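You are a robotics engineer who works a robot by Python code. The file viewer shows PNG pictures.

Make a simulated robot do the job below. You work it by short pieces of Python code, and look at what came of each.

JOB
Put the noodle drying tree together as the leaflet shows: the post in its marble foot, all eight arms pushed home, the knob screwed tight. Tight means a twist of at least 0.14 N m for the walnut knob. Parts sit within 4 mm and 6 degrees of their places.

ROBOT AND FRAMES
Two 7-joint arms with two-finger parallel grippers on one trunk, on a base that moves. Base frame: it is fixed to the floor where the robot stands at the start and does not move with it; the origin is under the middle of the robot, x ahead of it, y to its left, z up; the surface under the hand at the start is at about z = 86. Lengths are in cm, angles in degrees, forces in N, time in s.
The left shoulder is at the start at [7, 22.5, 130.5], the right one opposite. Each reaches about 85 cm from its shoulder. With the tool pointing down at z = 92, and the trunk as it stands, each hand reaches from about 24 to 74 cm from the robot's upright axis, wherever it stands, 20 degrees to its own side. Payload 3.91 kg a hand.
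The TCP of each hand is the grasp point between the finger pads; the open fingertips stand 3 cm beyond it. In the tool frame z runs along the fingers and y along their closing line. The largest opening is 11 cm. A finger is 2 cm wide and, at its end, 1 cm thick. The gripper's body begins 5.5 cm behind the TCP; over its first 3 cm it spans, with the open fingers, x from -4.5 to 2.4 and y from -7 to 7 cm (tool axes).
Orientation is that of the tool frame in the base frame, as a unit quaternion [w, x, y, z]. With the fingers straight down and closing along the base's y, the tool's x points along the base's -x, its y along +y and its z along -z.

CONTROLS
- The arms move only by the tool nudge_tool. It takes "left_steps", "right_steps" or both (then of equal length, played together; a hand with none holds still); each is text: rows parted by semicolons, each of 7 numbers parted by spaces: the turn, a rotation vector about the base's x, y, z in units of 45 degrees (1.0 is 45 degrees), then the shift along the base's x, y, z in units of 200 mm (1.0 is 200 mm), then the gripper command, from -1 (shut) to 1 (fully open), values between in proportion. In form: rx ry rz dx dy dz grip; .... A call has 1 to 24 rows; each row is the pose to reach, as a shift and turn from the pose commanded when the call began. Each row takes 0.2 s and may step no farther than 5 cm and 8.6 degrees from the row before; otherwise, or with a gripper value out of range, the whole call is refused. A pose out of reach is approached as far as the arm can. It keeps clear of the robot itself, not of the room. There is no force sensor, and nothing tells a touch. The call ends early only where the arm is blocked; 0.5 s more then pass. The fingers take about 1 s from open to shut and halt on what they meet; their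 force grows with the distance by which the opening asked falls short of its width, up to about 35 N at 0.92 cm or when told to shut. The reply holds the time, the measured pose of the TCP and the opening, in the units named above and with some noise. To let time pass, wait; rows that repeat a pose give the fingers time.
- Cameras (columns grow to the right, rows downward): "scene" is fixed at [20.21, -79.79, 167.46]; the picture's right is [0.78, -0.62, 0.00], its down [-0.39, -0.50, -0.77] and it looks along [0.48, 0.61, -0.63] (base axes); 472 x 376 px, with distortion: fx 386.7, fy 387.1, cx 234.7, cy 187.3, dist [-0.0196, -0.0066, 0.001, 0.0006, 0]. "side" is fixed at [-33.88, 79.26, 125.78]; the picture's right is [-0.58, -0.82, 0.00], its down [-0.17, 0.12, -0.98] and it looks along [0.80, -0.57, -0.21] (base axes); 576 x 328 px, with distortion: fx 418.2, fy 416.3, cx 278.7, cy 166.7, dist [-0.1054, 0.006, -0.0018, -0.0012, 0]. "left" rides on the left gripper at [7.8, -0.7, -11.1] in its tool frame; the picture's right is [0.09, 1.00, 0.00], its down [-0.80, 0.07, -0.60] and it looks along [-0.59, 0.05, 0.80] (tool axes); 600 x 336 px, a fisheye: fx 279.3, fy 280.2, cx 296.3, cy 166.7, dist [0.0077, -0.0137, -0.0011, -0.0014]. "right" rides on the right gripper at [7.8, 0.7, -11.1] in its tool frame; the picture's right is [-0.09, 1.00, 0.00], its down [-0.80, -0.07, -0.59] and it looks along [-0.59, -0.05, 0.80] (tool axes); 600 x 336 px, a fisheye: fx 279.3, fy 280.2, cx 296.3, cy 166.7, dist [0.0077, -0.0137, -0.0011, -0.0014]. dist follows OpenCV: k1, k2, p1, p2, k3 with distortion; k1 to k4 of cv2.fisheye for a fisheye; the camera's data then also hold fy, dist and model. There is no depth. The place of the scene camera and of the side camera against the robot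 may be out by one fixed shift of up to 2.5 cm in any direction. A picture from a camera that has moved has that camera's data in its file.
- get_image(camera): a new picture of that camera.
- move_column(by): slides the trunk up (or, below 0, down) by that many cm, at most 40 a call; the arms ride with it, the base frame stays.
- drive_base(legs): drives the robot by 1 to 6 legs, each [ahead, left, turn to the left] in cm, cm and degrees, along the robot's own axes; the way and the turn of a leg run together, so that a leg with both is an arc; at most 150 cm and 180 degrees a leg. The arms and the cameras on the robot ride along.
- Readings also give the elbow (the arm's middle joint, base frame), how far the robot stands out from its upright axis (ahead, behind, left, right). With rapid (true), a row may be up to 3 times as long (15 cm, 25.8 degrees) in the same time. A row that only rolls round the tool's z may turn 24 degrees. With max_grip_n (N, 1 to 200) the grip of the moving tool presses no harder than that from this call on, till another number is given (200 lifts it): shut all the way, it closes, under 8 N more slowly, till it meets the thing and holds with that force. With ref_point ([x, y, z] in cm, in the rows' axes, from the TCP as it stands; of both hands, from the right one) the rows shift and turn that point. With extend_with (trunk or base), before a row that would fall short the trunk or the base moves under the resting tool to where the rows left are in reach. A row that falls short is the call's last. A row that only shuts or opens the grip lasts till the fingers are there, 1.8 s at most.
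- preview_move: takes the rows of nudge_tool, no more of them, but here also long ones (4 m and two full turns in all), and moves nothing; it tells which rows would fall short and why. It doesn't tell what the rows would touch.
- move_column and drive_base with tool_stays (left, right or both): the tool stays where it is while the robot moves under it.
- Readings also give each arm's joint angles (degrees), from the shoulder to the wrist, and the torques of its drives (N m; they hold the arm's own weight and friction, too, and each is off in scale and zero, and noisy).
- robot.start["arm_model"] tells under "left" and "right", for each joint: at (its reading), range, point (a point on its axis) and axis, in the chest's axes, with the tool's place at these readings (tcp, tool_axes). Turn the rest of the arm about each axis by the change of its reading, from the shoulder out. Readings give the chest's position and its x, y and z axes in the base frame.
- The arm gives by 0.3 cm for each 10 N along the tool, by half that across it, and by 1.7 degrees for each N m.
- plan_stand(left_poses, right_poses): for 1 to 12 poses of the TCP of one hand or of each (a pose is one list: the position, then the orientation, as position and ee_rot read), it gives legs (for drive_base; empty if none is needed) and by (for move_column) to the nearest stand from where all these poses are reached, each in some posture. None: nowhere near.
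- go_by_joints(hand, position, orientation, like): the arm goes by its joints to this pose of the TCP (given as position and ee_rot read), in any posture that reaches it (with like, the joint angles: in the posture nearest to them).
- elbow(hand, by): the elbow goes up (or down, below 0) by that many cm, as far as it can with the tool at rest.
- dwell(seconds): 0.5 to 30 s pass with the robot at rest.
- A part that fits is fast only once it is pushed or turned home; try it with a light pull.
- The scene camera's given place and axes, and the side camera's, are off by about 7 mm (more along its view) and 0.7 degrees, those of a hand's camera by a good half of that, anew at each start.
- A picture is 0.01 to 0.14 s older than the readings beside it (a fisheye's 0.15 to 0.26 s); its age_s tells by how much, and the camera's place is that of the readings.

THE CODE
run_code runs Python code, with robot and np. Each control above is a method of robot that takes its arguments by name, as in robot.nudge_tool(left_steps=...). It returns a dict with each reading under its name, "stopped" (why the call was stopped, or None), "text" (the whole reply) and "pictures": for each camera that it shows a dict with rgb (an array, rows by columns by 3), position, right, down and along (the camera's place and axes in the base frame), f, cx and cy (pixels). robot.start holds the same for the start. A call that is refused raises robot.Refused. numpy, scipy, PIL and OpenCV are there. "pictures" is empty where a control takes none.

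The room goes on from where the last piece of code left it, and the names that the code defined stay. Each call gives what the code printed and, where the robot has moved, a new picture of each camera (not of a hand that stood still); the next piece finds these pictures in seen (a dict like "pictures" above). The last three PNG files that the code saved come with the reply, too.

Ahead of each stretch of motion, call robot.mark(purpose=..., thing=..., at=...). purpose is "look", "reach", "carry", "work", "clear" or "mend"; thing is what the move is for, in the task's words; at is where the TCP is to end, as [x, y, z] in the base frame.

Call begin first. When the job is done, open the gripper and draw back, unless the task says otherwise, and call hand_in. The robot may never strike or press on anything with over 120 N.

Request:
begin()

```text
The code runs in /workdir/runs/start0.
t: 0.0
left_position: [43.25, 36.1, 114.88]
left_ee_rot: [-0.001, 0.0, 1.0, -0.002]
left_opening: 10.99
left_joint angles: [-20.8, 129.0, 19.6, 111.3, -69.5, 30.9, 131.0]
left_joint torques: [10.6, 7.08, 6.88, -5.07, -0.14, -0.06, -0.05]
left_elbow: [15.71, 45.55, 147.86]
right_position: [50.4, -9.26, 121.38]
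right_ee_rot: [-0.001, 0.001, 1.0, 0.0]
right_opening: 11.0
right_joint angles: [128.7, 20.2, -112.7, 88.6, -83.7, 35.9, 153.1]
right_joint torques: [16.96, 2.09, 6.17, -4.87, -0.03, 0.02, 0.0]
right_elbow: [30.06, -31.08, 148.11]
trunk travel left (down, up): [-80.0, 14.0]
robot x, y, heading: [0.19, 0.17, -0.2]
stands out: [55.5, 26.5, 53.6, 38.5]
chest position: [0.57, 0.19, 130.41]
chest axes: [[1.0, 0.0, -0.004], [0.0, 1.0, -0.0012], [0.004, 0.0012, 1.0]]
at 0 s; pictures: scene, right, left, side
```

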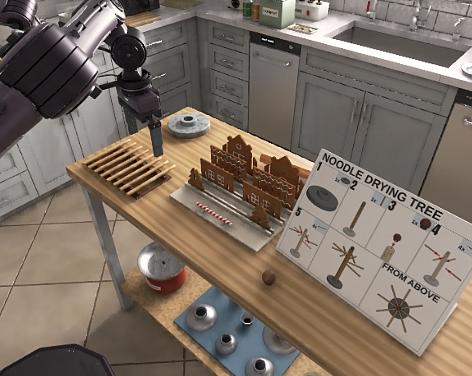

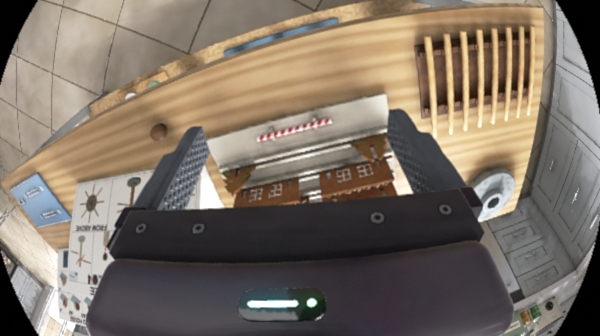

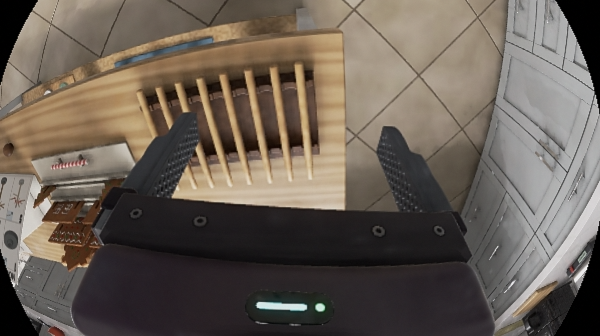

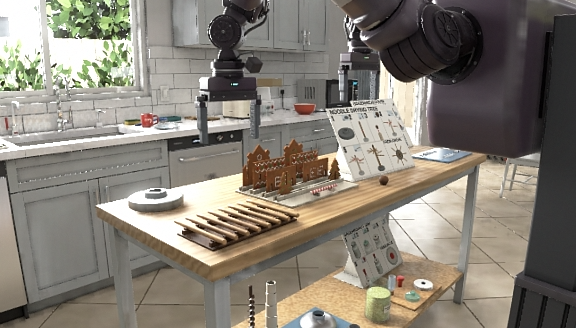

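```python
from PIL import Image
import cv2, os
print(robot.start.keys())
P=robot.start['pictures']
for k,v in P.items():
    print(k,{a:(b if a!='rgb' else b.shape) for a,b in v.items()})
def crop(p,box,s,name):
    im=Image.fromarray(p['rgb']).crop(box)
    im=im.resize((im.width*s,im.height*s),Image.BICUBIC); im.save(name)
crop(P['scene'],(270,140,472,365),5,'a.png')
crop(P['scene'],(60,90,300,300),5,'b.png')
crop(P['side'],(80,90,500,328),3,'c.png')
print(robot.start['arm_model'])
```

```text
dict_keys(['stopped', 'text', 't', 'left_position', 'left_ee_rot', 'left_opening', 'left_joint angles', 'left_joint torques', 'left_elbow', 'right_position', 'right_ee_rot', 'right_opening', 'right_joint angles', 'right_joint torques', 'right_elbow', 'trunk travel left (down, up)', 'robot x, y, heading', 'stands out', 'chest position', 'chest axes', 'pictures', 'arm_model'])
scene {'position': array([ 20.21, -79.79, 167.46]), 'right': array([ 0.7826, -0.6226,  0.    ]), 'down': array([-0.3942, -0.4955, -0.774 ]), 'along': array([ 0.4819,  0.6057, -0.6332]), 'f': 386.7, 'cx': 234.7, 'cy': 187.3, 'fy': 387.1, 'dist': array([-0.0196, -0.0066,  0.001 ,  0.0006,  0.    ]), 'model': 'radial', 'age_s': 0.071, 'rgb': (376, 472, 3)}
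right {'position': array([ 42.64,  -8.49, 132.44]), 'right': array([ 0.0892,  0.9961, -0.0013]), 'down': array([ 0.8019, -0.0709,  0.5932]), 'along': array([ 0.5908, -0.054 , -0.805 ]), 'f': 279.3, 'cx': 296.3, 'cy': 166.7, 'fy': 280.2, 'dist': array([ 0.0077, -0.0137, -0.0011, -0.0014]), 'model': 'fisheye', 'age_s': 0.202, 'rgb': (336, 600, 3)}
left {'position': array([ 35.55,  35.41, 125.92]), 'right': array([-0.0872,  0.9962, -0.0018]), 'down': array([0.8019, 0.0712, 0.5931]), 'along': array([ 0.591 ,  0.0504, -0.8051]), 'f': 279.3, 'cx': 296.3, 'cy': 166.7, 'fy': 280.2, 'dist': array([ 0.0077, -0.0137, -0.0011, -0.0014]), 'model': 'fisheye', 'age_s': 0.253, 'rgb': (336, 600, 3)}
side {'position': array([-33.88,  79.26, 125.78]), 'right': array([-0.5791, -0.8152,  0.    ]), 'down': array([-0.1728,  0.1227, -0.9773]), 'along': array([ 0.7967, -0.566 , -0.2119]), 'f': 418.2, 'cx': 278.7, 'cy': 166.7, 'fy': 416.3, 'dist': array([-0.1054,  0.006 , -0.0018, -0.0012,  0.    ]), 'model': 'radial', 'age_s': 0.048, 'rgb': (328, 576, 3)}
{'left': {'at': [-20.82, 129.03, 19.6, 111.25, -69.48, 30.91, 130.99], 'range': [[-66.0, 170.0], [-23.0, 147.0], [-147.0, 147.0], [2.0, 144.0], [-84.0, 84.0], [-115.0, 115.0], [-172.0, 172.0]], 'point': [[6.48, 15.35, 0.06], [6.48, 22.35, 0.07], [8.48, 29.33, 5.38], [15.08, 45.21, 17.61], [39.77, 32.88, 10.21], [42.34, 35.79, 3.8], [42.37, 35.8, -1.7]], 'axis': [[0.0, -1.0, -0.0012], [0.9361, 0.0004, -0.3518], [-0.2215, -0.7761, -0.5904], [0.0565, 0.5942, -0.8024], [-0.5594, -0.6468, -0.5184], [-0.7547, 0.656, -0.0042], [-0.0068, -0.0014, 1.0]], 'slides': [False, False, False, False, False, False, False], 'tcp': [42.47, 35.82, -15.2], 'tool_axes': [[-1.0, 0.0001, -0.0068], [0.0001, 1.0, 0.0014], [0.0068, 0.0014, -1.0]]}, 'right': {'at': [128.69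, 20.19, -112.69, 88.58, -83.72, 35.94, 153.1], 'range': [[-66.0, 170.0], [-23.0, 147.0], [-147.0, 147.0], [2.0, 144.0], [-84.0, 84.0], [-115.0, 115.0], [-172.0, 172.0]], 'point': [[6.48, -15.65, 0.03], [6.48, -22.65, 0.02], [13.06, -25.76, 5.32], [29.37, -31.29, 17.49], [45.29, -7.6, 16.27], [49.25, -9.59, 10.22], [49.29, -9.58, 4.72]], 'axis': [[0.0, -1.0, -0.0012], [0.6281, 0.0009, -0.7781], [0.7303, -0.3458, 0.5891], [-0.4759, 0.3611, 0.8019], [0.7179, -0.3672, 0.5914], [0.4529, 0.8916, 0.0037], [0.0066, 0.0008, -1.0]], 'slides': [False, False, False, False, False, False, False], 'tcp': [49.38, -9.57, -8.78], 'tool_axes': [[-1.0, 0.0006, -0.0066], [0.0006, 1.0, 0.0009], [0.0066, 0.0008, -1.0]]}}
at 0 s; pictures: a.png, b.png, c.png
```

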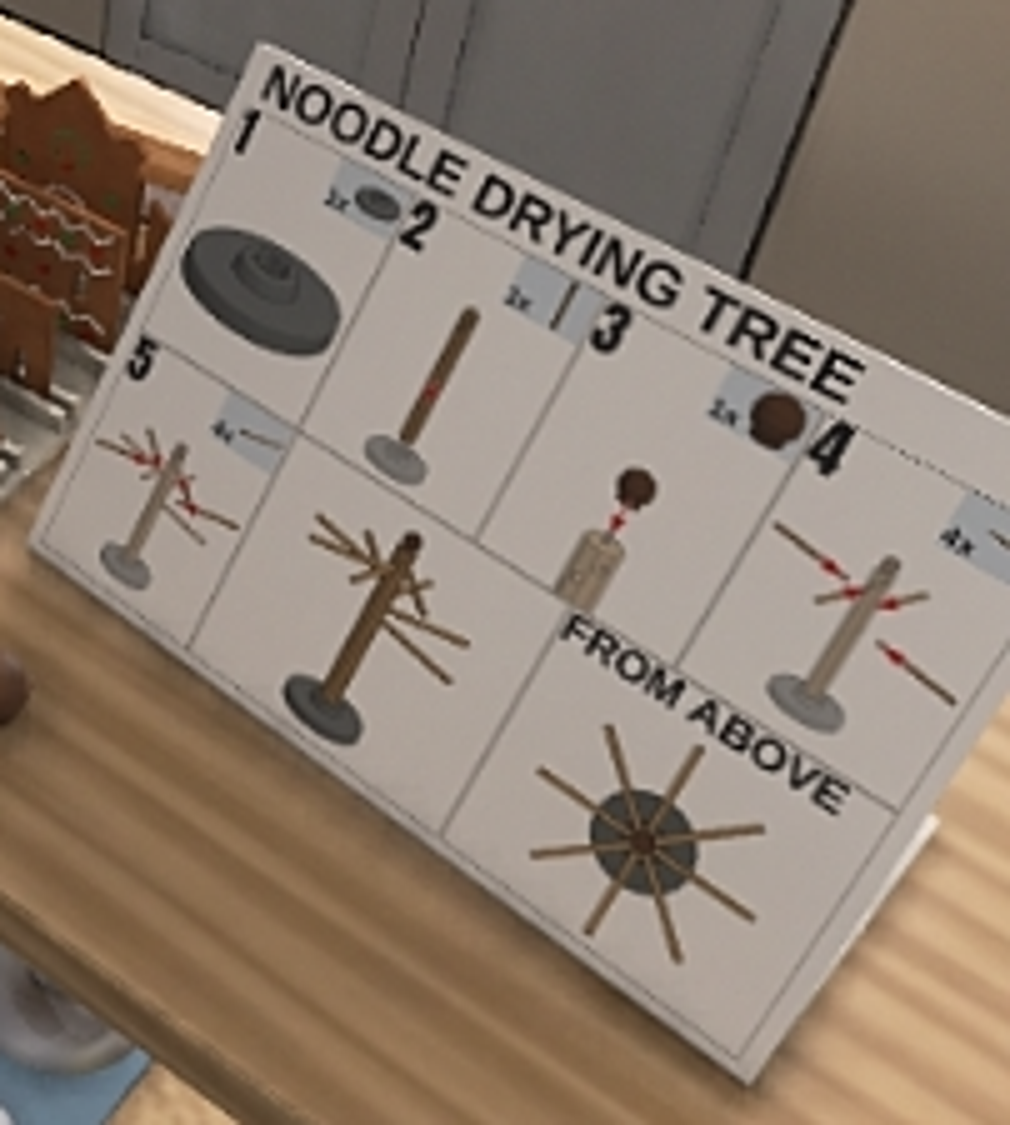

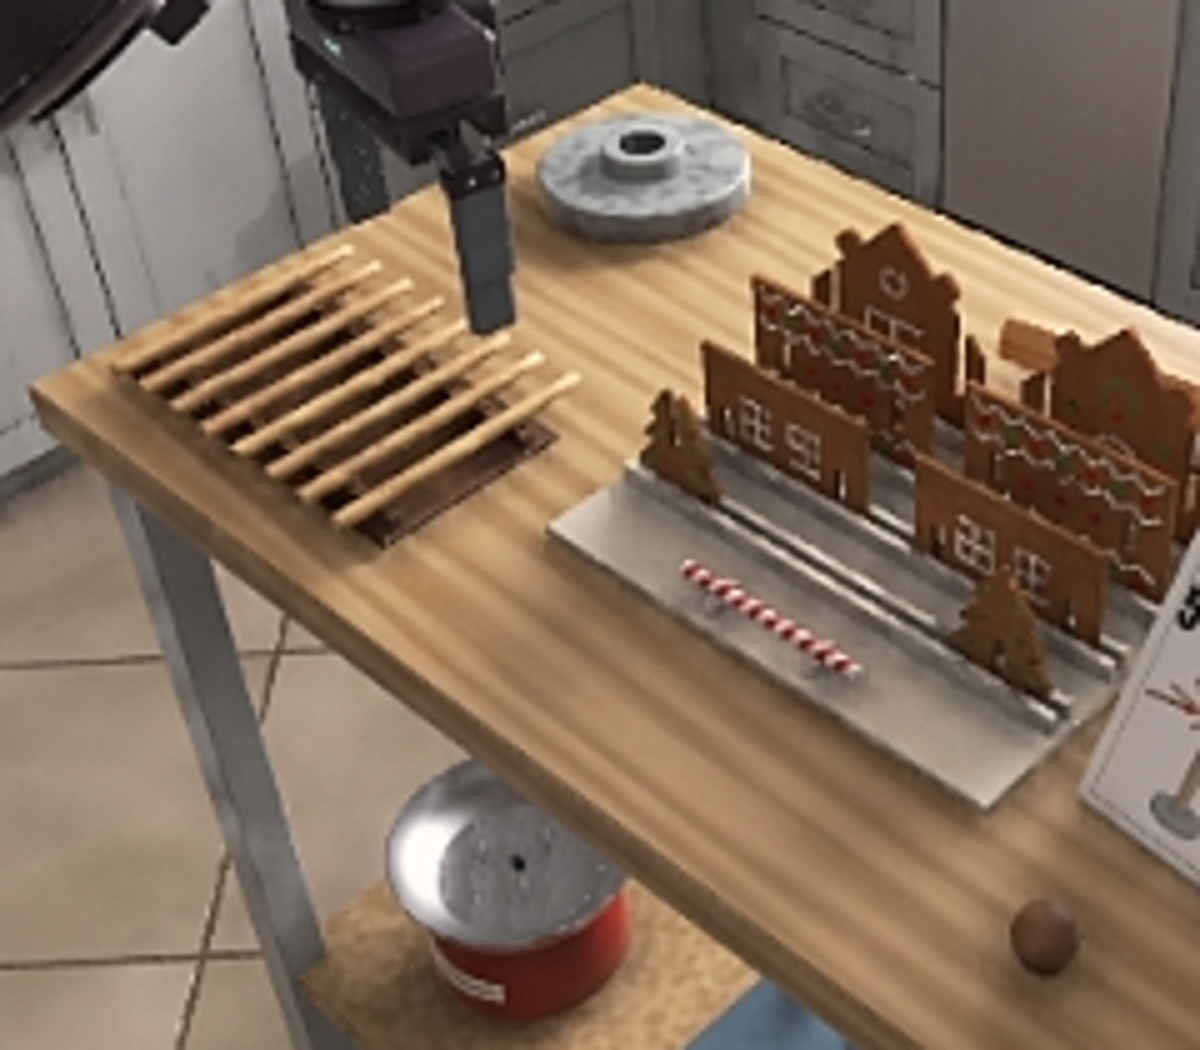

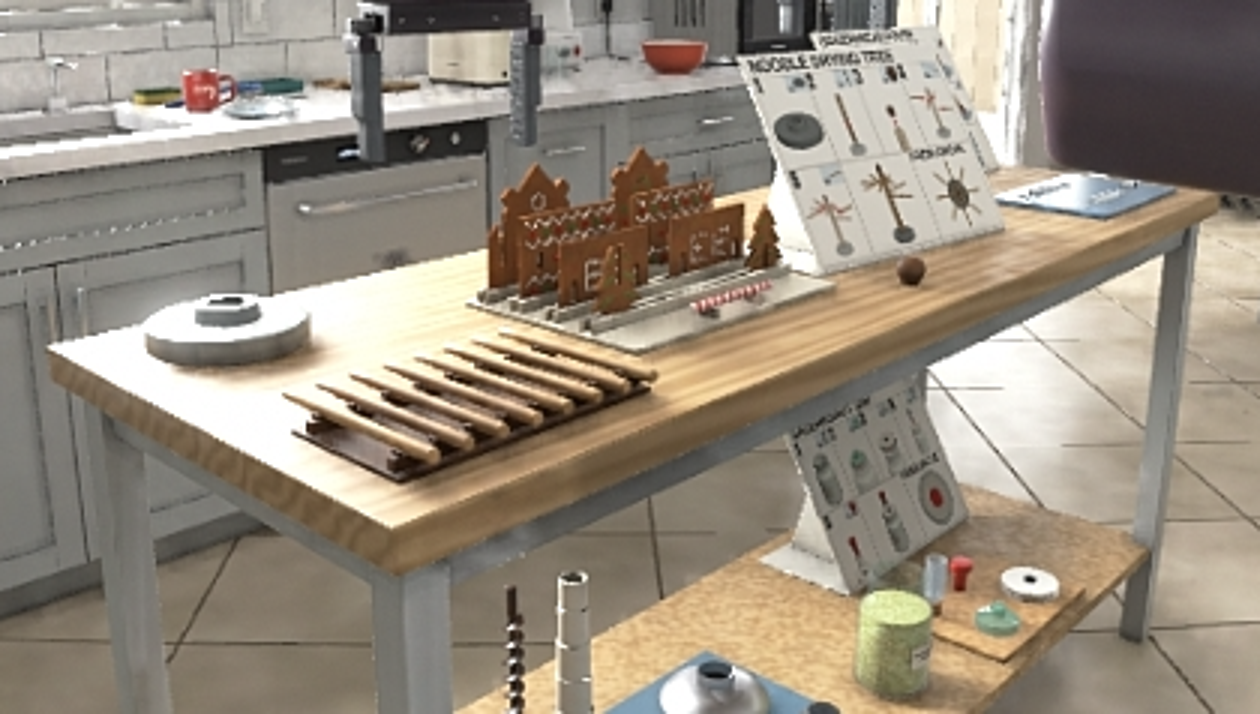

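```python
crop(P['scene'],(220,125,330,215),9,'a.png')
crop(P['right'],(0,0,600,336),2,'b.png')
crop(P['left'],(0,0,600,336),2,'c.png')
```

```text
at 0 s; pictures: a.png, b.png, c.png
```

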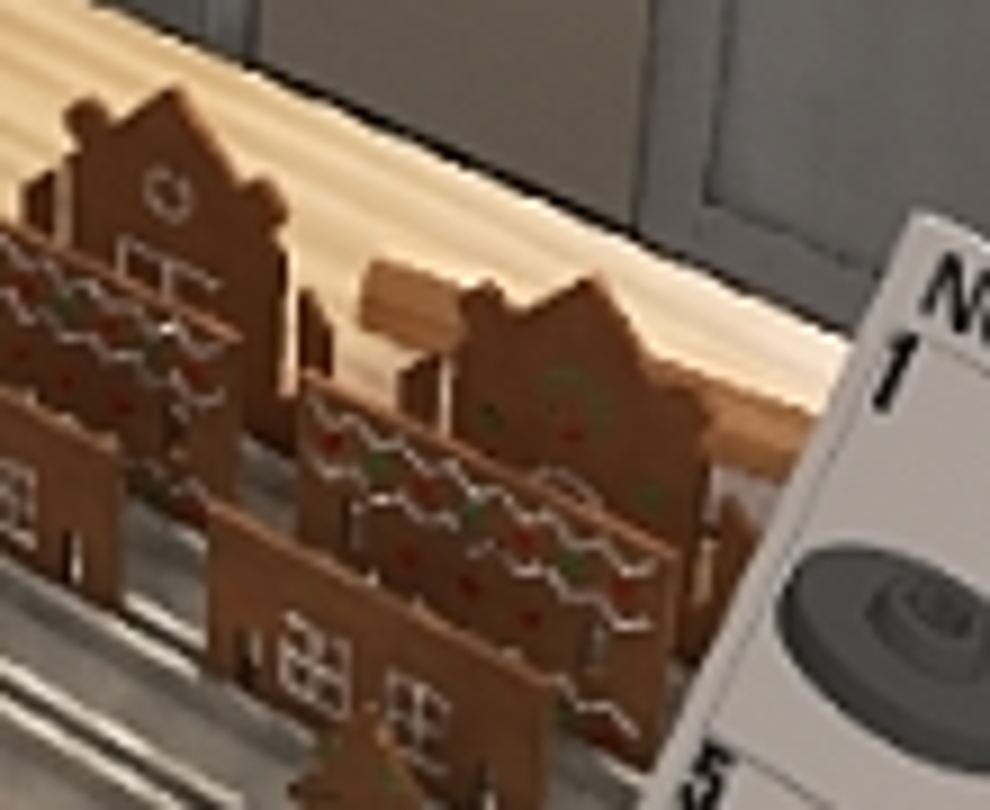

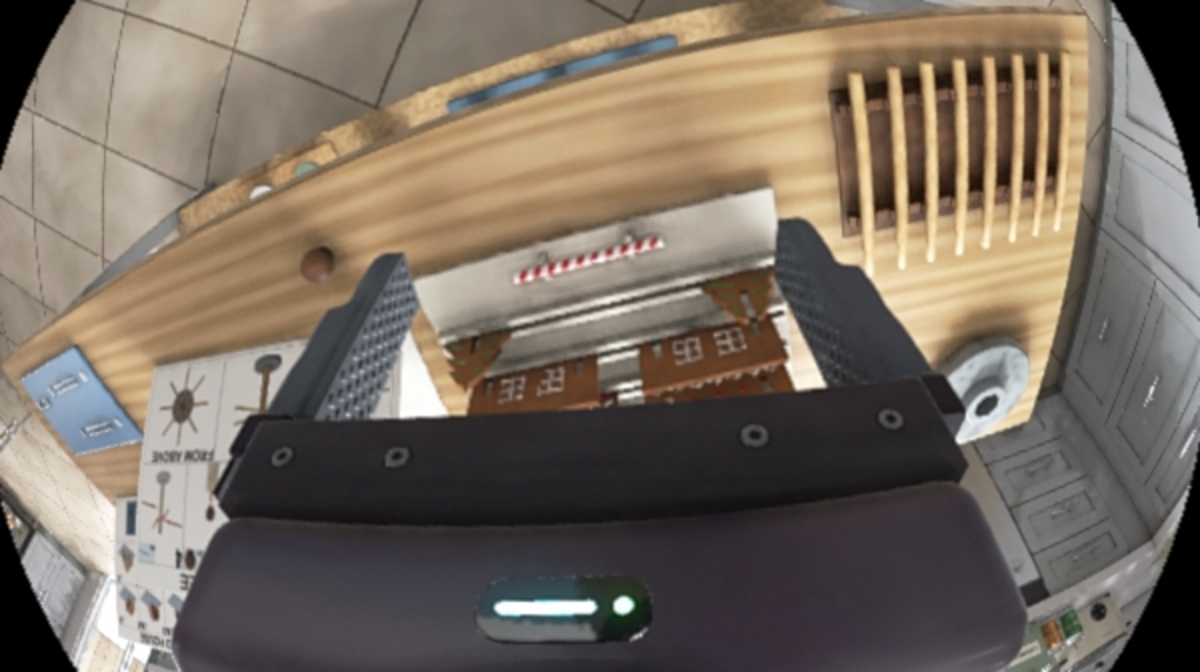

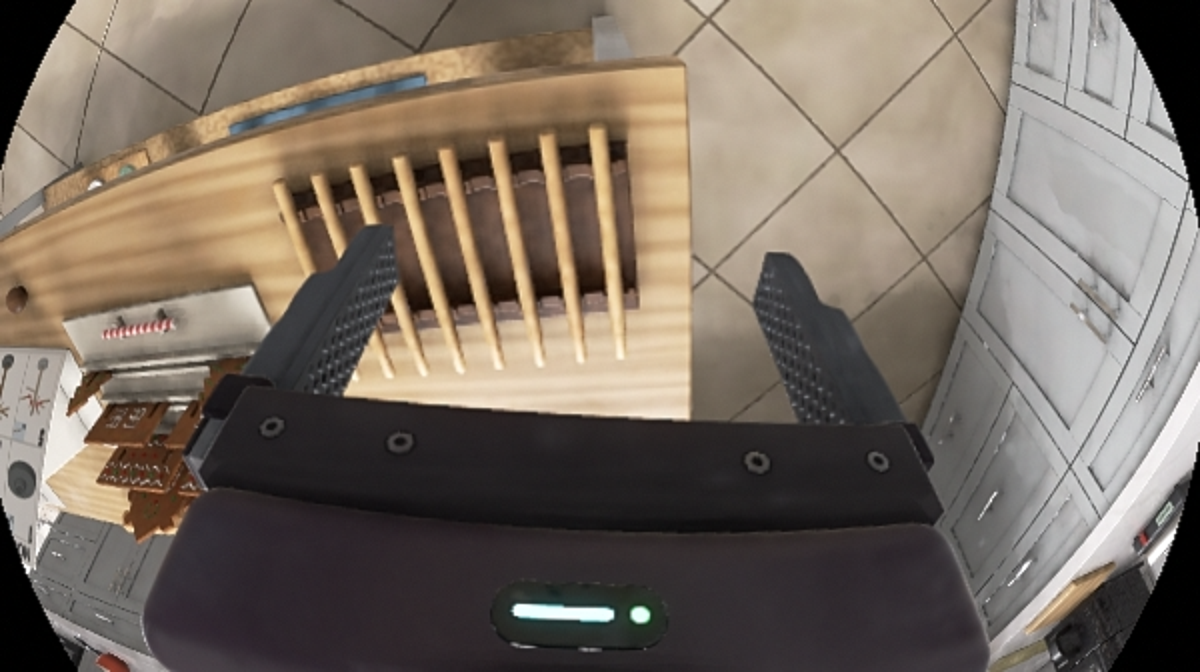

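```python
from scipy.spatial.transform import Rotation as Rot
from scipy.optimize import least_squares
np.set_printoptions(precision=2,suppress=True,linewidth=160)
def Kof(p): return np.array([[p['f'],0,p['cx']],[0,p['fy'],p['cy']],[0,0,1.]])
def Rof(p):
    M=np.array([p['right'],p['down'],p['along']]).T
    u,s,vt=np.linalg.svd(M); return u@vt
def rays(p,uv):
    uv=np.asarray(uv,float).reshape(-1,1,2)
    if p['model']=='fisheye':
        x=(uv[:,0,0]-p['cx'])/p['f']; y=(uv[:,0,1]-p['cy'])/p['fy']
        td=np.hypot(x,y)+1e-12; th=td.copy(); k=p['dist']
        for i in range(20):
            th=td/(1+k[0]*th**2+k[1]*th**4+k[2]*th**6+k[3]*th**8)
        d=np.stack([np.sin(th)*x/td,np.sin(th)*y/td,np.cos(th)],1)
    else:
        n=cv2.undistortPoints(uv,Kof(p),np.asarray(p['dist'],float)).reshape(-1,2)
        d=np.c_[n,np.ones(len(n))]; d/=np.linalg.norm(d,axis=1)[:,None]
    return d@Rof(p).T
def proj(p,X):
    X=np.asarray(X,float).reshape(-1,3)
    c=(X-p['position'])@Rof(p)
    if p['model']=='fisheye':
        r=np.hypot(c[:,0],c[:,1])+1e-12; th=np.arctan2(r,c[:,2]); k=p['dist']
        td=th*(1+k[0]*th**2+k[1]*th**4+k[2]*th**6+k[3]*th**8)
        return np.stack([p['cx']+p['f']*td*c[:,0]/r,p['cy']+p['fy']*td*c[:,1]/r],1)
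    uv,_=cv2.projectPoints(c,np.zeros(3),np.zeros(3),Kof(p),np.asarray(p['dist'],float))
    return uv.reshape(-1,2)
def onz(p,uv,z):
    d=rays(p,uv); t=(z-p['position'][2])/d[:,2]
    return p['position']+d*t[:,None]
def tri(obs):
    A=np.zeros((3,3));b=np.zeros(3);L=[]
    for p,uv in obs:
        d=rays(p,uv)[0]; M=np.eye(3)-np.outer(d,d); A+=M;b+=M@p['position'];L.append((M,p['position']))
    X=np.linalg.solve(A,b)
    return X,[round(float(np.linalg.norm(M@(X-o))),2) for M,o in L]
def ortho(p,z,x0,x1,y0,y1,s):
    xs=np.arange(x1,x0,-1/s); ys=np.arange(y1,y0,-1/s)
    X,Y=np.meshgrid(xs,ys,indexing='ij')
    uv=proj(p,np.stack([X.ravel(),Y.ravel(),np.full(X.size,z)],1)).astype(np.float32)
    im=cv2.remap(p['rgb'],uv[:,0].reshape(X.shape),uv[:,1].reshape(X.shape),cv2.INTER_CUBIC)
    im=np.ascontiguousarray(im)
    st=10 if s<20 else (2 if s<60 else 1)
    for x in np.arange(np.ceil(x0/st)*st,x1,st):
        r=int((x1-x)*s); cv2.line(im,(0,r),(12,r),(0,255,255),1); cv2.putText(im,'%g'%x,(14,r+4),0,0.4,(0,255,255),1)
        for y in np.arange(np.ceil(y0/st)*st,y1,st):
            cv2.circle(im,(int((y1-y)*s),r),1,(0,255,255),-1)
    for y in np.arange(np.ceil(y0/st)*st,y1,st):
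        c=int((y1-y)*s); cv2.line(im,(c,0),(c,12),(0,255,255),1); cv2.putText(im,'%g'%y,(c-8,24),0,0.4,(0,255,255),1)
    return im
def save(im,n): Image.fromarray(im).save(n)
save(ortho(P['scene'],86,20,120,-90,60,8),'a.png')
save(ortho(P['right'],86,20,120,-90,60,8),'b.png')
save(ortho(P['side'],86,20,120,-90,60,8),'c.png')
S=P
print('knob',tri([(S['scene'],(268.5,277)),(S['side'],(383.3,180)),(S['right'],(158.5,131.5)),(S['left'],(8,149.5))]))
print('foot hole',tri([(S['scene'],(188,118.4)),(S['side'],(155.3,189.5)),(S['right'],(493,202))]))
print('table corner',tri([(S['scene'],(65.6,167.5)),(S['side'],(210,266)),(S['right'],(543,7)),(S['left'],(342.5,32))]))
```

```text
knob (array([ 64.32, -37.48,  88.57]), [0.38, 0.17, 0.26, 0.22])
foot hole (array([89.95, 38.22, 91.  ]), [0.66, 0.44, 1.08])
table corner (array([41.24, 42.98, 86.23]), [0.8, 0.78, 0.72, 0.74])
at 0 s; pictures: a.png, b.png, c.png
```

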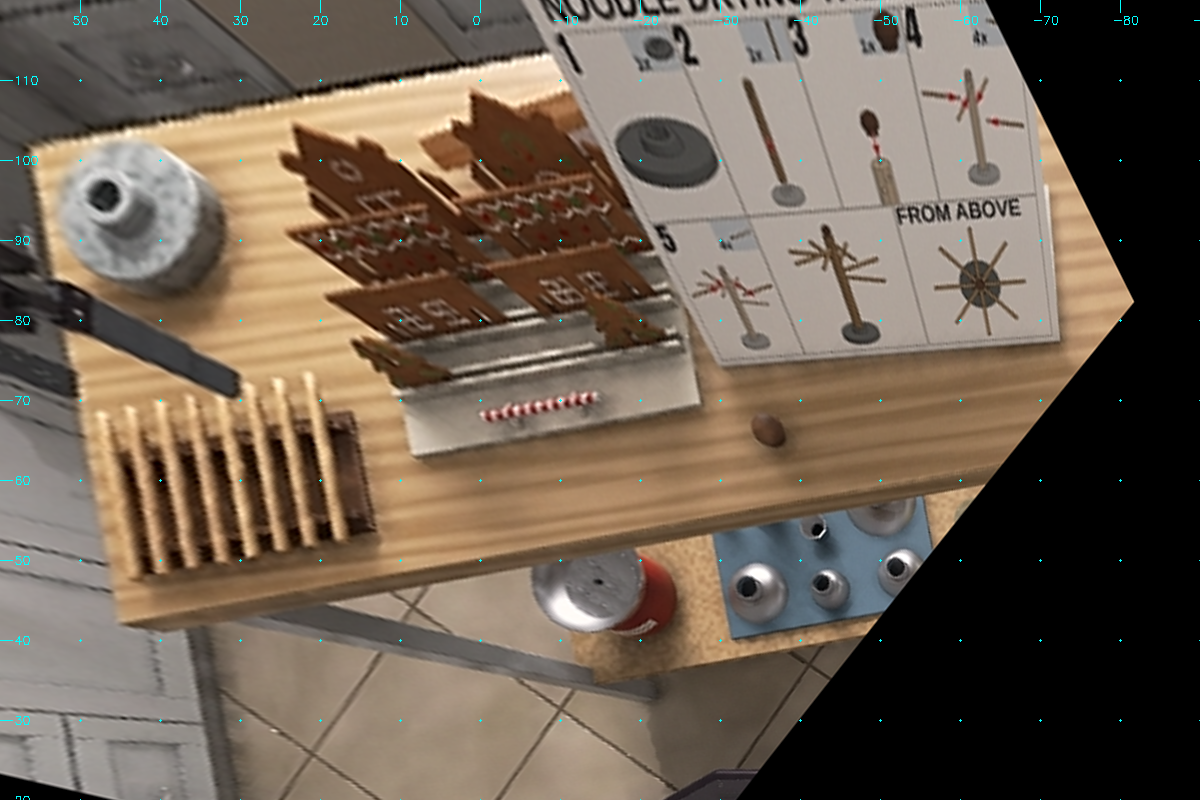

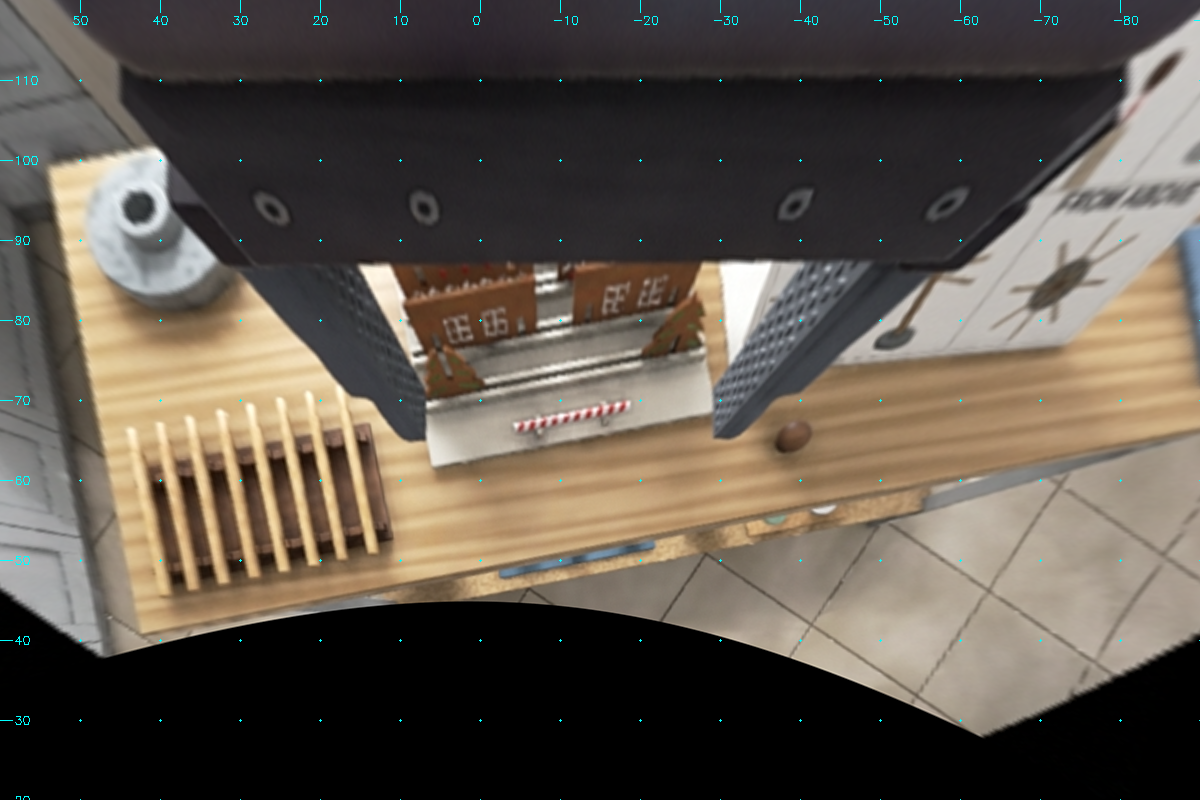

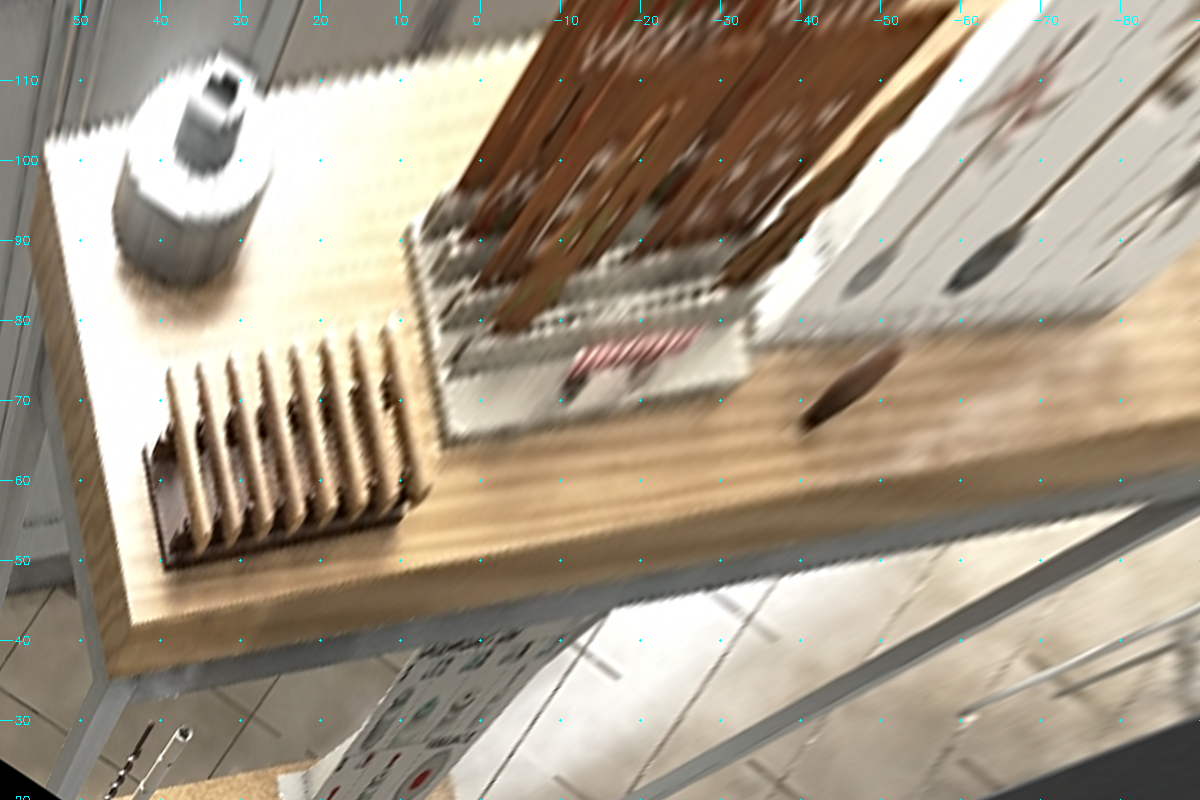

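```python
save(ortho(P['scene'],0,-60,300,-150,220,3),'a.png')
save(ortho(P['left'],0,-60,300,-150,220,3),'b.png')
save(ortho(P['side'],0,-60,300,-150,220,3),'c.png')
print(robot.start['text'])
import inspect
print([m for m in dir(robot) if not m.startswith('_')])
```

```text
t: 0.0
left_position: [43.25, 36.1, 114.88]
left_ee_rot: [-0.001, 0.0, 1.0, -0.002]
left_opening: 10.99
left_joint angles: [-20.8, 129.0, 19.6, 111.3, -69.5, 30.9, 131.0]
left_joint torques: [10.6, 7.08, 6.88, -5.07, -0.14, -0.06, -0.05]
left_elbow: [15.71, 45.55, 147.86]
right_position: [50.4, -9.26, 121.38]
right_ee_rot: [-0.001, 0.001, 1.0, 0.0]
right_opening: 11.0
right_joint angles: [128.7, 20.2, -112.7, 88.6, -83.7, 35.9, 153.1]
right_joint torques: [16.96, 2.09, 6.17, -4.87, -0.03, 0.02, 0.0]
right_elbow: [30.06, -31.08, 148.11]
trunk travel left (down, up): [-80.0, 14.0]
robot x, y, heading: [0.19, 0.17, -0.2]
stands out: [55.5, 26.5, 53.6, 38.5]
chest position: [0.57, 0.19, 130.41]
chest axes: [[1.0, 0.0, -0.004], [0.0, 1.0, -0.0012], [0.004, 0.0012, 1.0]]
['Refused', 'start']
at 0 s; pictures: a.png, b.png, c.png
```

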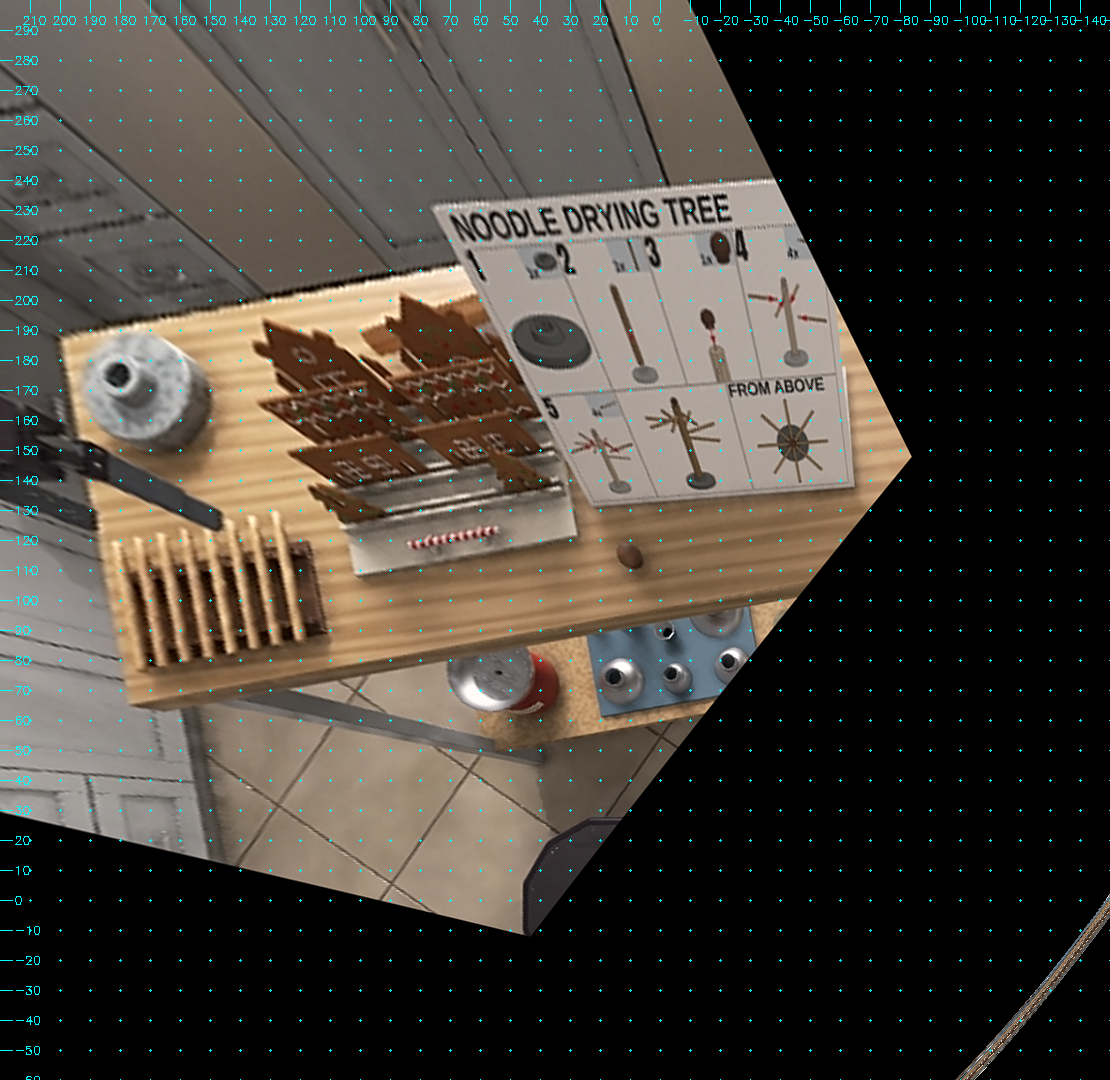

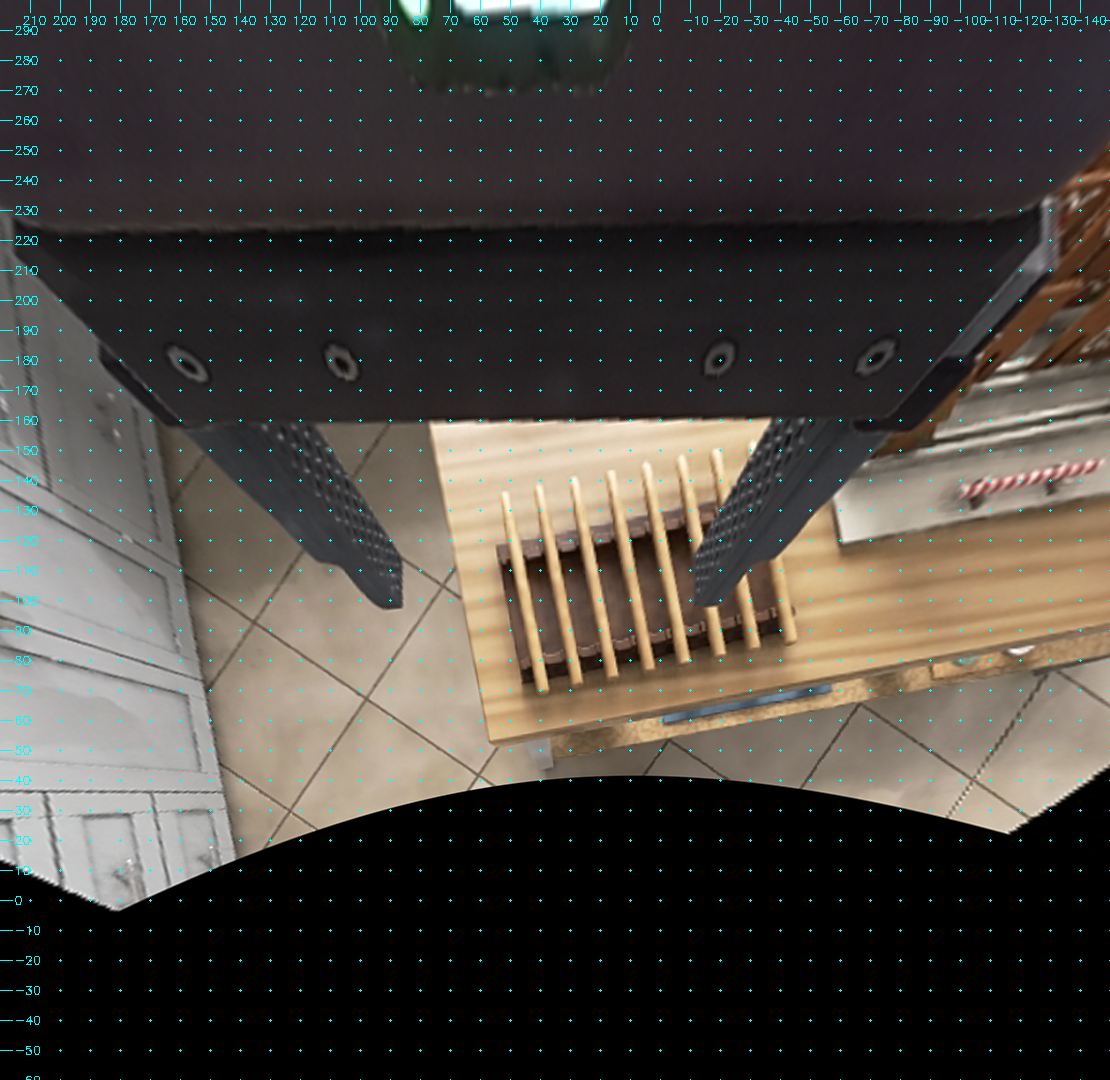

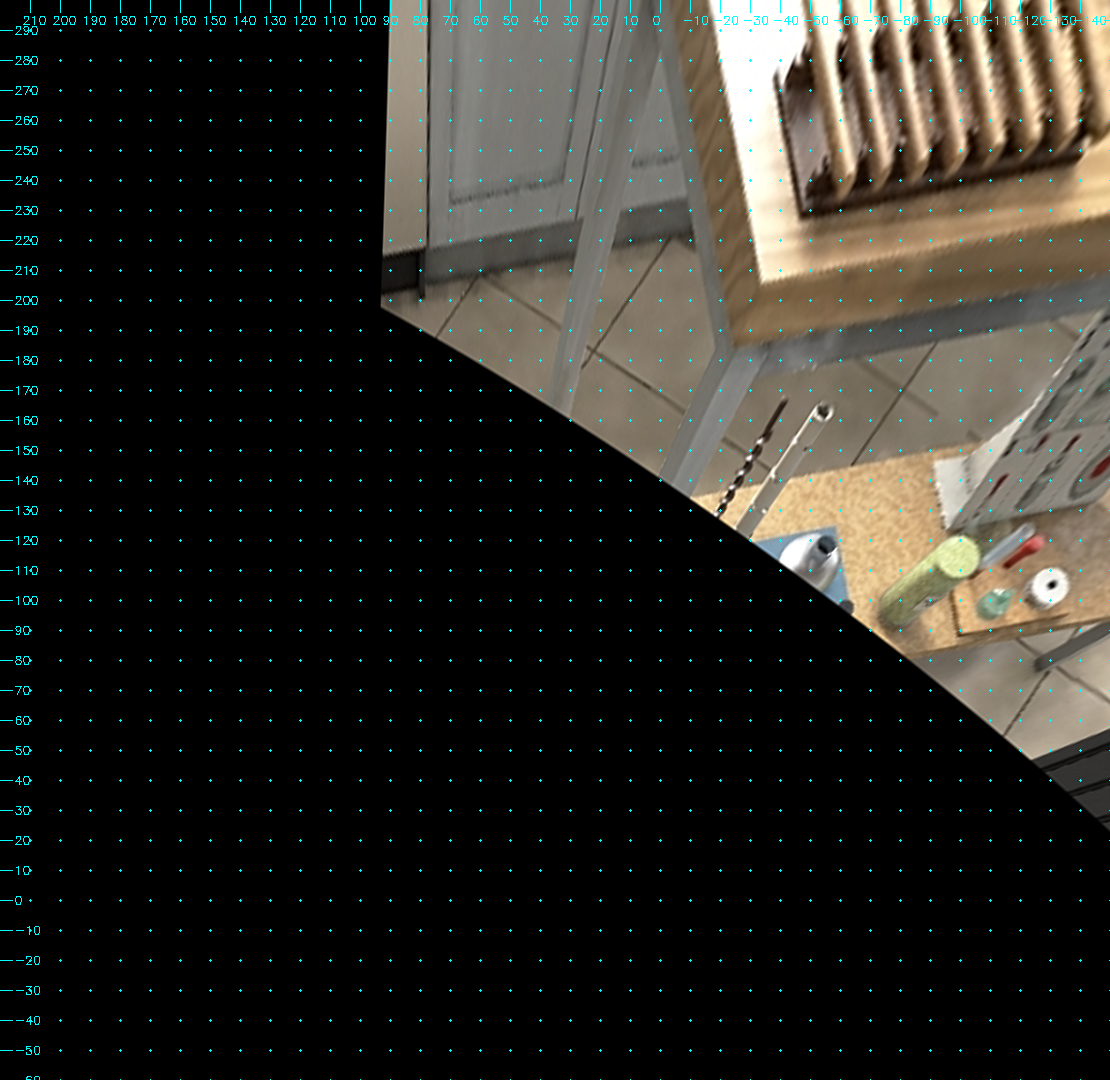

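```python
def avg(cam,n=8):
    ps=[robot.get_image(camera=cam)['pictures'][cam] for i in range(n)]
    p=dict(ps[-1]); p['rgb']=np.clip(np.mean([q['rgb'].astype(float) for q in ps],0)+.5,0,255).astype(np.uint8)
    for k in ('position','right','down','along'): p[k]=np.mean([q[k] for q in ps],0)
    return p
r=robot.get_image(camera='side'); print(r.keys()); print(r['text'])
S={c:avg(c) for c in ('scene','side','left','right')}
crop(S['side'],(225,95,375,215),7,'a.png')
crop(S['left'],(0,135,150,285),6,'b.png')
crop(S['scene'],(270,140,472,365),5,'c.png')
for z in (88,89,90,91): print(z,onz(S['scene'],[(261.1,157.8),(307.8,173.9)],z))
```

```text
dict_keys(['stopped', 'text', 'taken', 'pictures'])
taken
88 [[ 98.45   3.38  88.  ]
 [104.55 -13.59  88.  ]]
89 [[ 97.47   2.33  89.  ]
 [103.48 -14.43  89.  ]]
90 [[ 96.48   1.28  90.  ]
 [102.42 -15.26  90.  ]]
91 [[ 95.5    0.24  91.  ]
 [101.36 -16.09  91.  ]]
at 0 s; pictures: a.png, b.png, c.png
```

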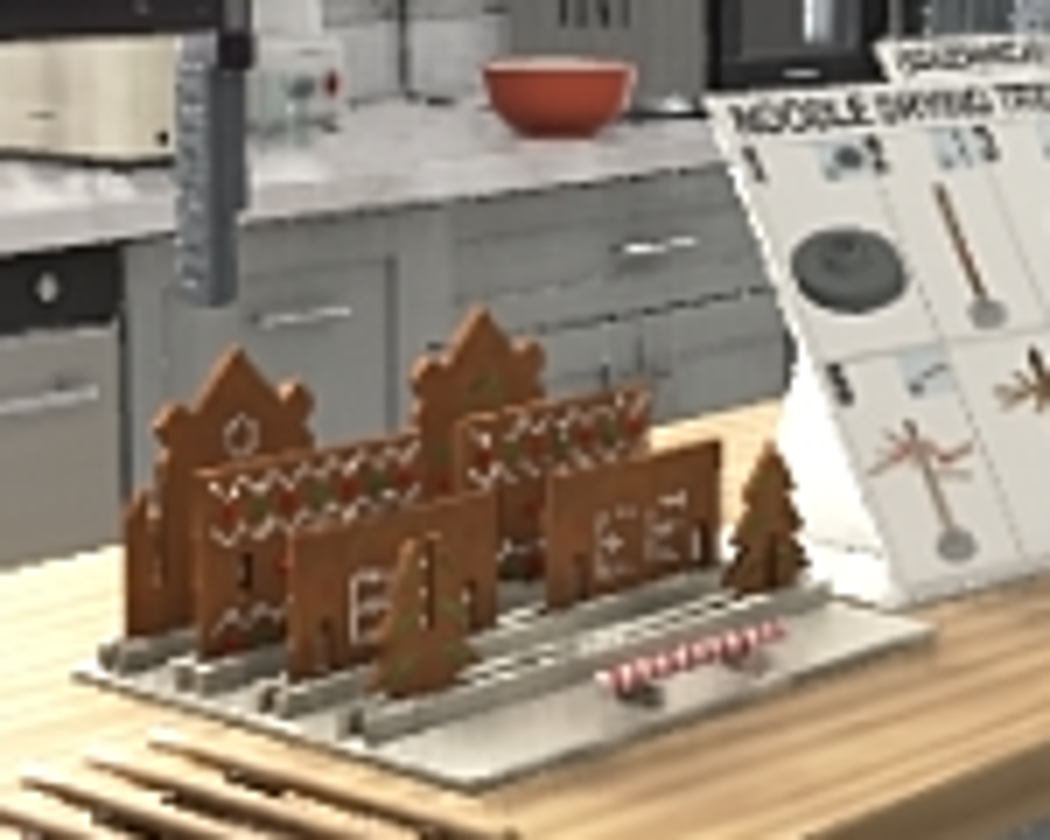

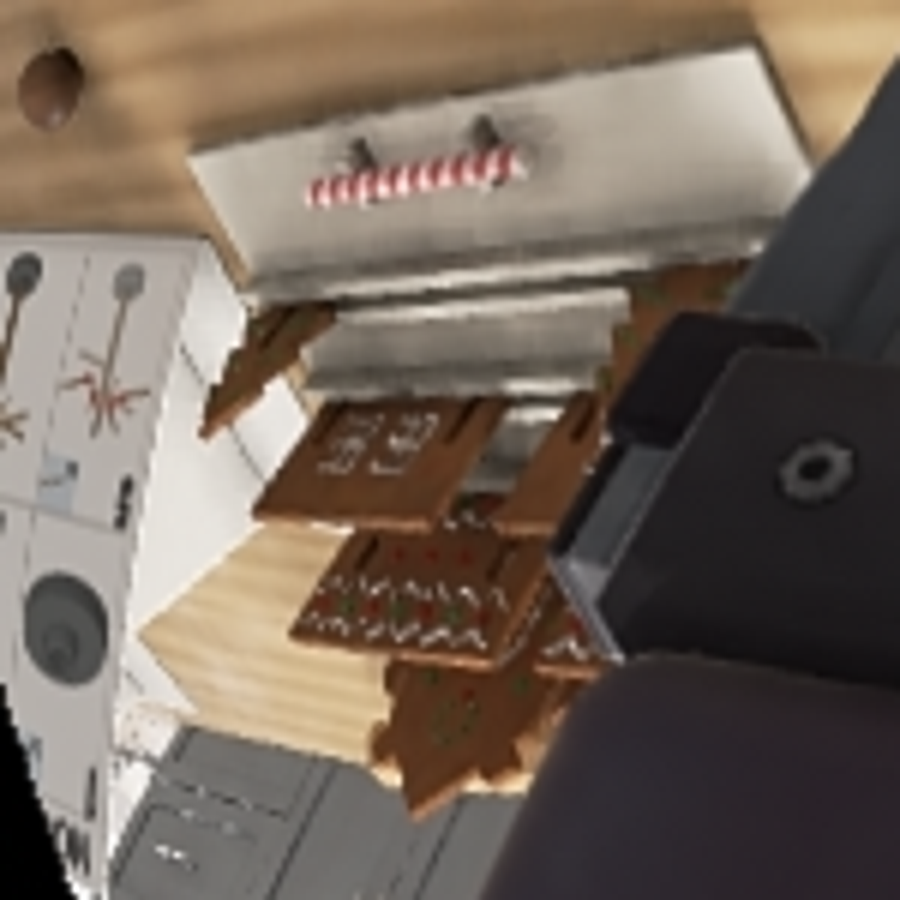

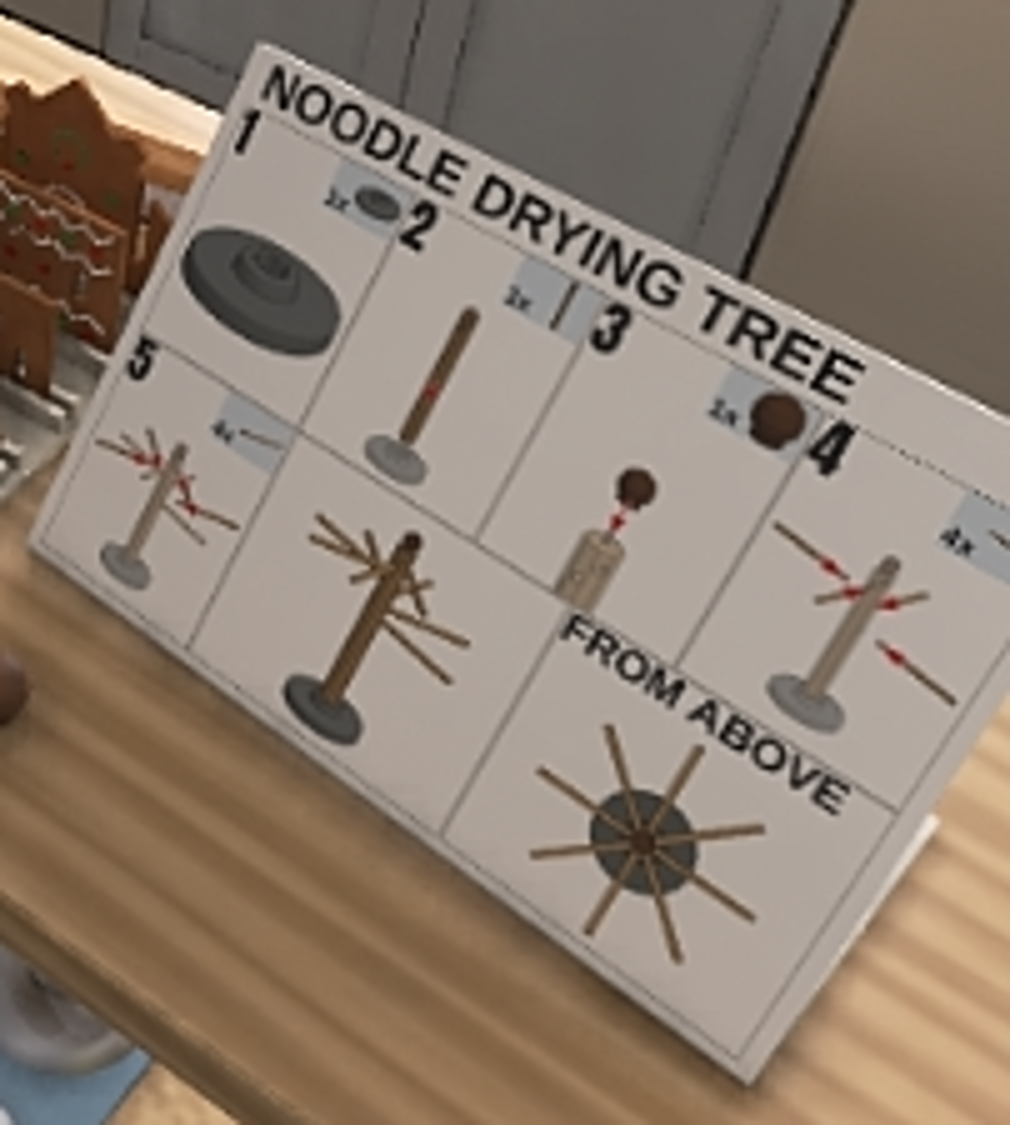

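```python
A0=np.radians(10.5); C0=np.array([41.2,43.0])
eu=np.array([np.cos(A0),np.sin(A0),0]); ev=np.array([-np.sin(A0),np.cos(A0),0]); ez=np.array([0,0,1.])
def T(X):
    X=np.asarray(X,float); d=X-np.r_[C0,0]; return np.stack([d@eu,d@ev,X[...,2]],-1)
def B(u,v,z): return np.r_[C0,0]+u*eu+v*ev+z*ez
for n,o in dict(g1=[(S['scene'],(239,134.6)),(S['side'],(258.2,143.9))],g2=[(S['scene'],(285.3,155.2)),(S['side'],(293.2,138.5)),(S['left'],(68.6,271))],
   leaf=[(S['scene'],(321.9,148.2)),(S['side'],(325.3,108.2))],leafbl=[(S['scene'],(275.5,249)),(S['side'],(352.5,181.5)),(S['left'],(34,174))],
   leafbr=[(S['scene'],(419.5,356.3)),(S['side'],(414.5,167))]).items():
    X,e=tri(o); print(n,X,T(X),e)
src=np.float32([(321.9,148.2),(275.5,249),(419.5,356.3),(0,0)])
TL=tri([(S['scene'],(321.9,148.2)),(S['side'],(325.3,108.2))])[0]
BL=onz(S['scene'],[(275.5,249)],86.3)[0]; BR=onz(S['scene'],[(419.5,356.3)],86.3)[0]
ex=(BR-BL); n_=np.cross(ex,TL-BL); d=rays(S['scene'],[(321.9,148.2)])[0]; TL=S['scene']['position']+d*((BL-S['scene']['position'])@n_)/(d@n_)
print(np.linalg.norm(ex),np.linalg.norm(TL-BL))
W=1300;H=int(W*np.linalg.norm(TL-BL)/np.linalg.norm(ex))
a,b=np.meshgrid(np.linspace(0,1,W),np.linspace(1,0,H))
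uv=proj(S['scene'],BL+a.reshape(-1,1)*ex+b.reshape(-1,1)*(TL-BL)).astype(np.float32)
save(cv2.remap(S['scene']['rgb'],uv[:,0].reshape(H,W),uv[:,1].reshape(H,W),cv2.INTER_LANCZOS4),'a.png')
print(T(onz(S['scene'],[(261.1,157.8),(307.8,173.9)],89)))
```

```text
g1 [ 87.05   2.02 102.76] [ 37.61 -48.65 102.76] [0.08, 0.08]
g2 [ 89.97 -15.66 102.57] [ 37.26 -66.57 102.57] [0.42, 0.36, 0.76]
leaf [ 88.14 -29.66 113.67] [ 32.91 -80.   113.67] [0.15, 0.15]
leafbl [ 73.14 -30.87  87.15] [ 17.94 -78.46  87.15] [0.27, 0.26, 0.51]
leafbr [ 76.63 -72.59  87.1 ] [  13.77 -120.11   87.1 ] [0.14, 0.14]
42.24802345690145 30.660912631879295
[[ 47.91 -50.24  89.  ]
 [ 50.78 -67.82  89.  ]]
at 0 s; pictures: a.png
```

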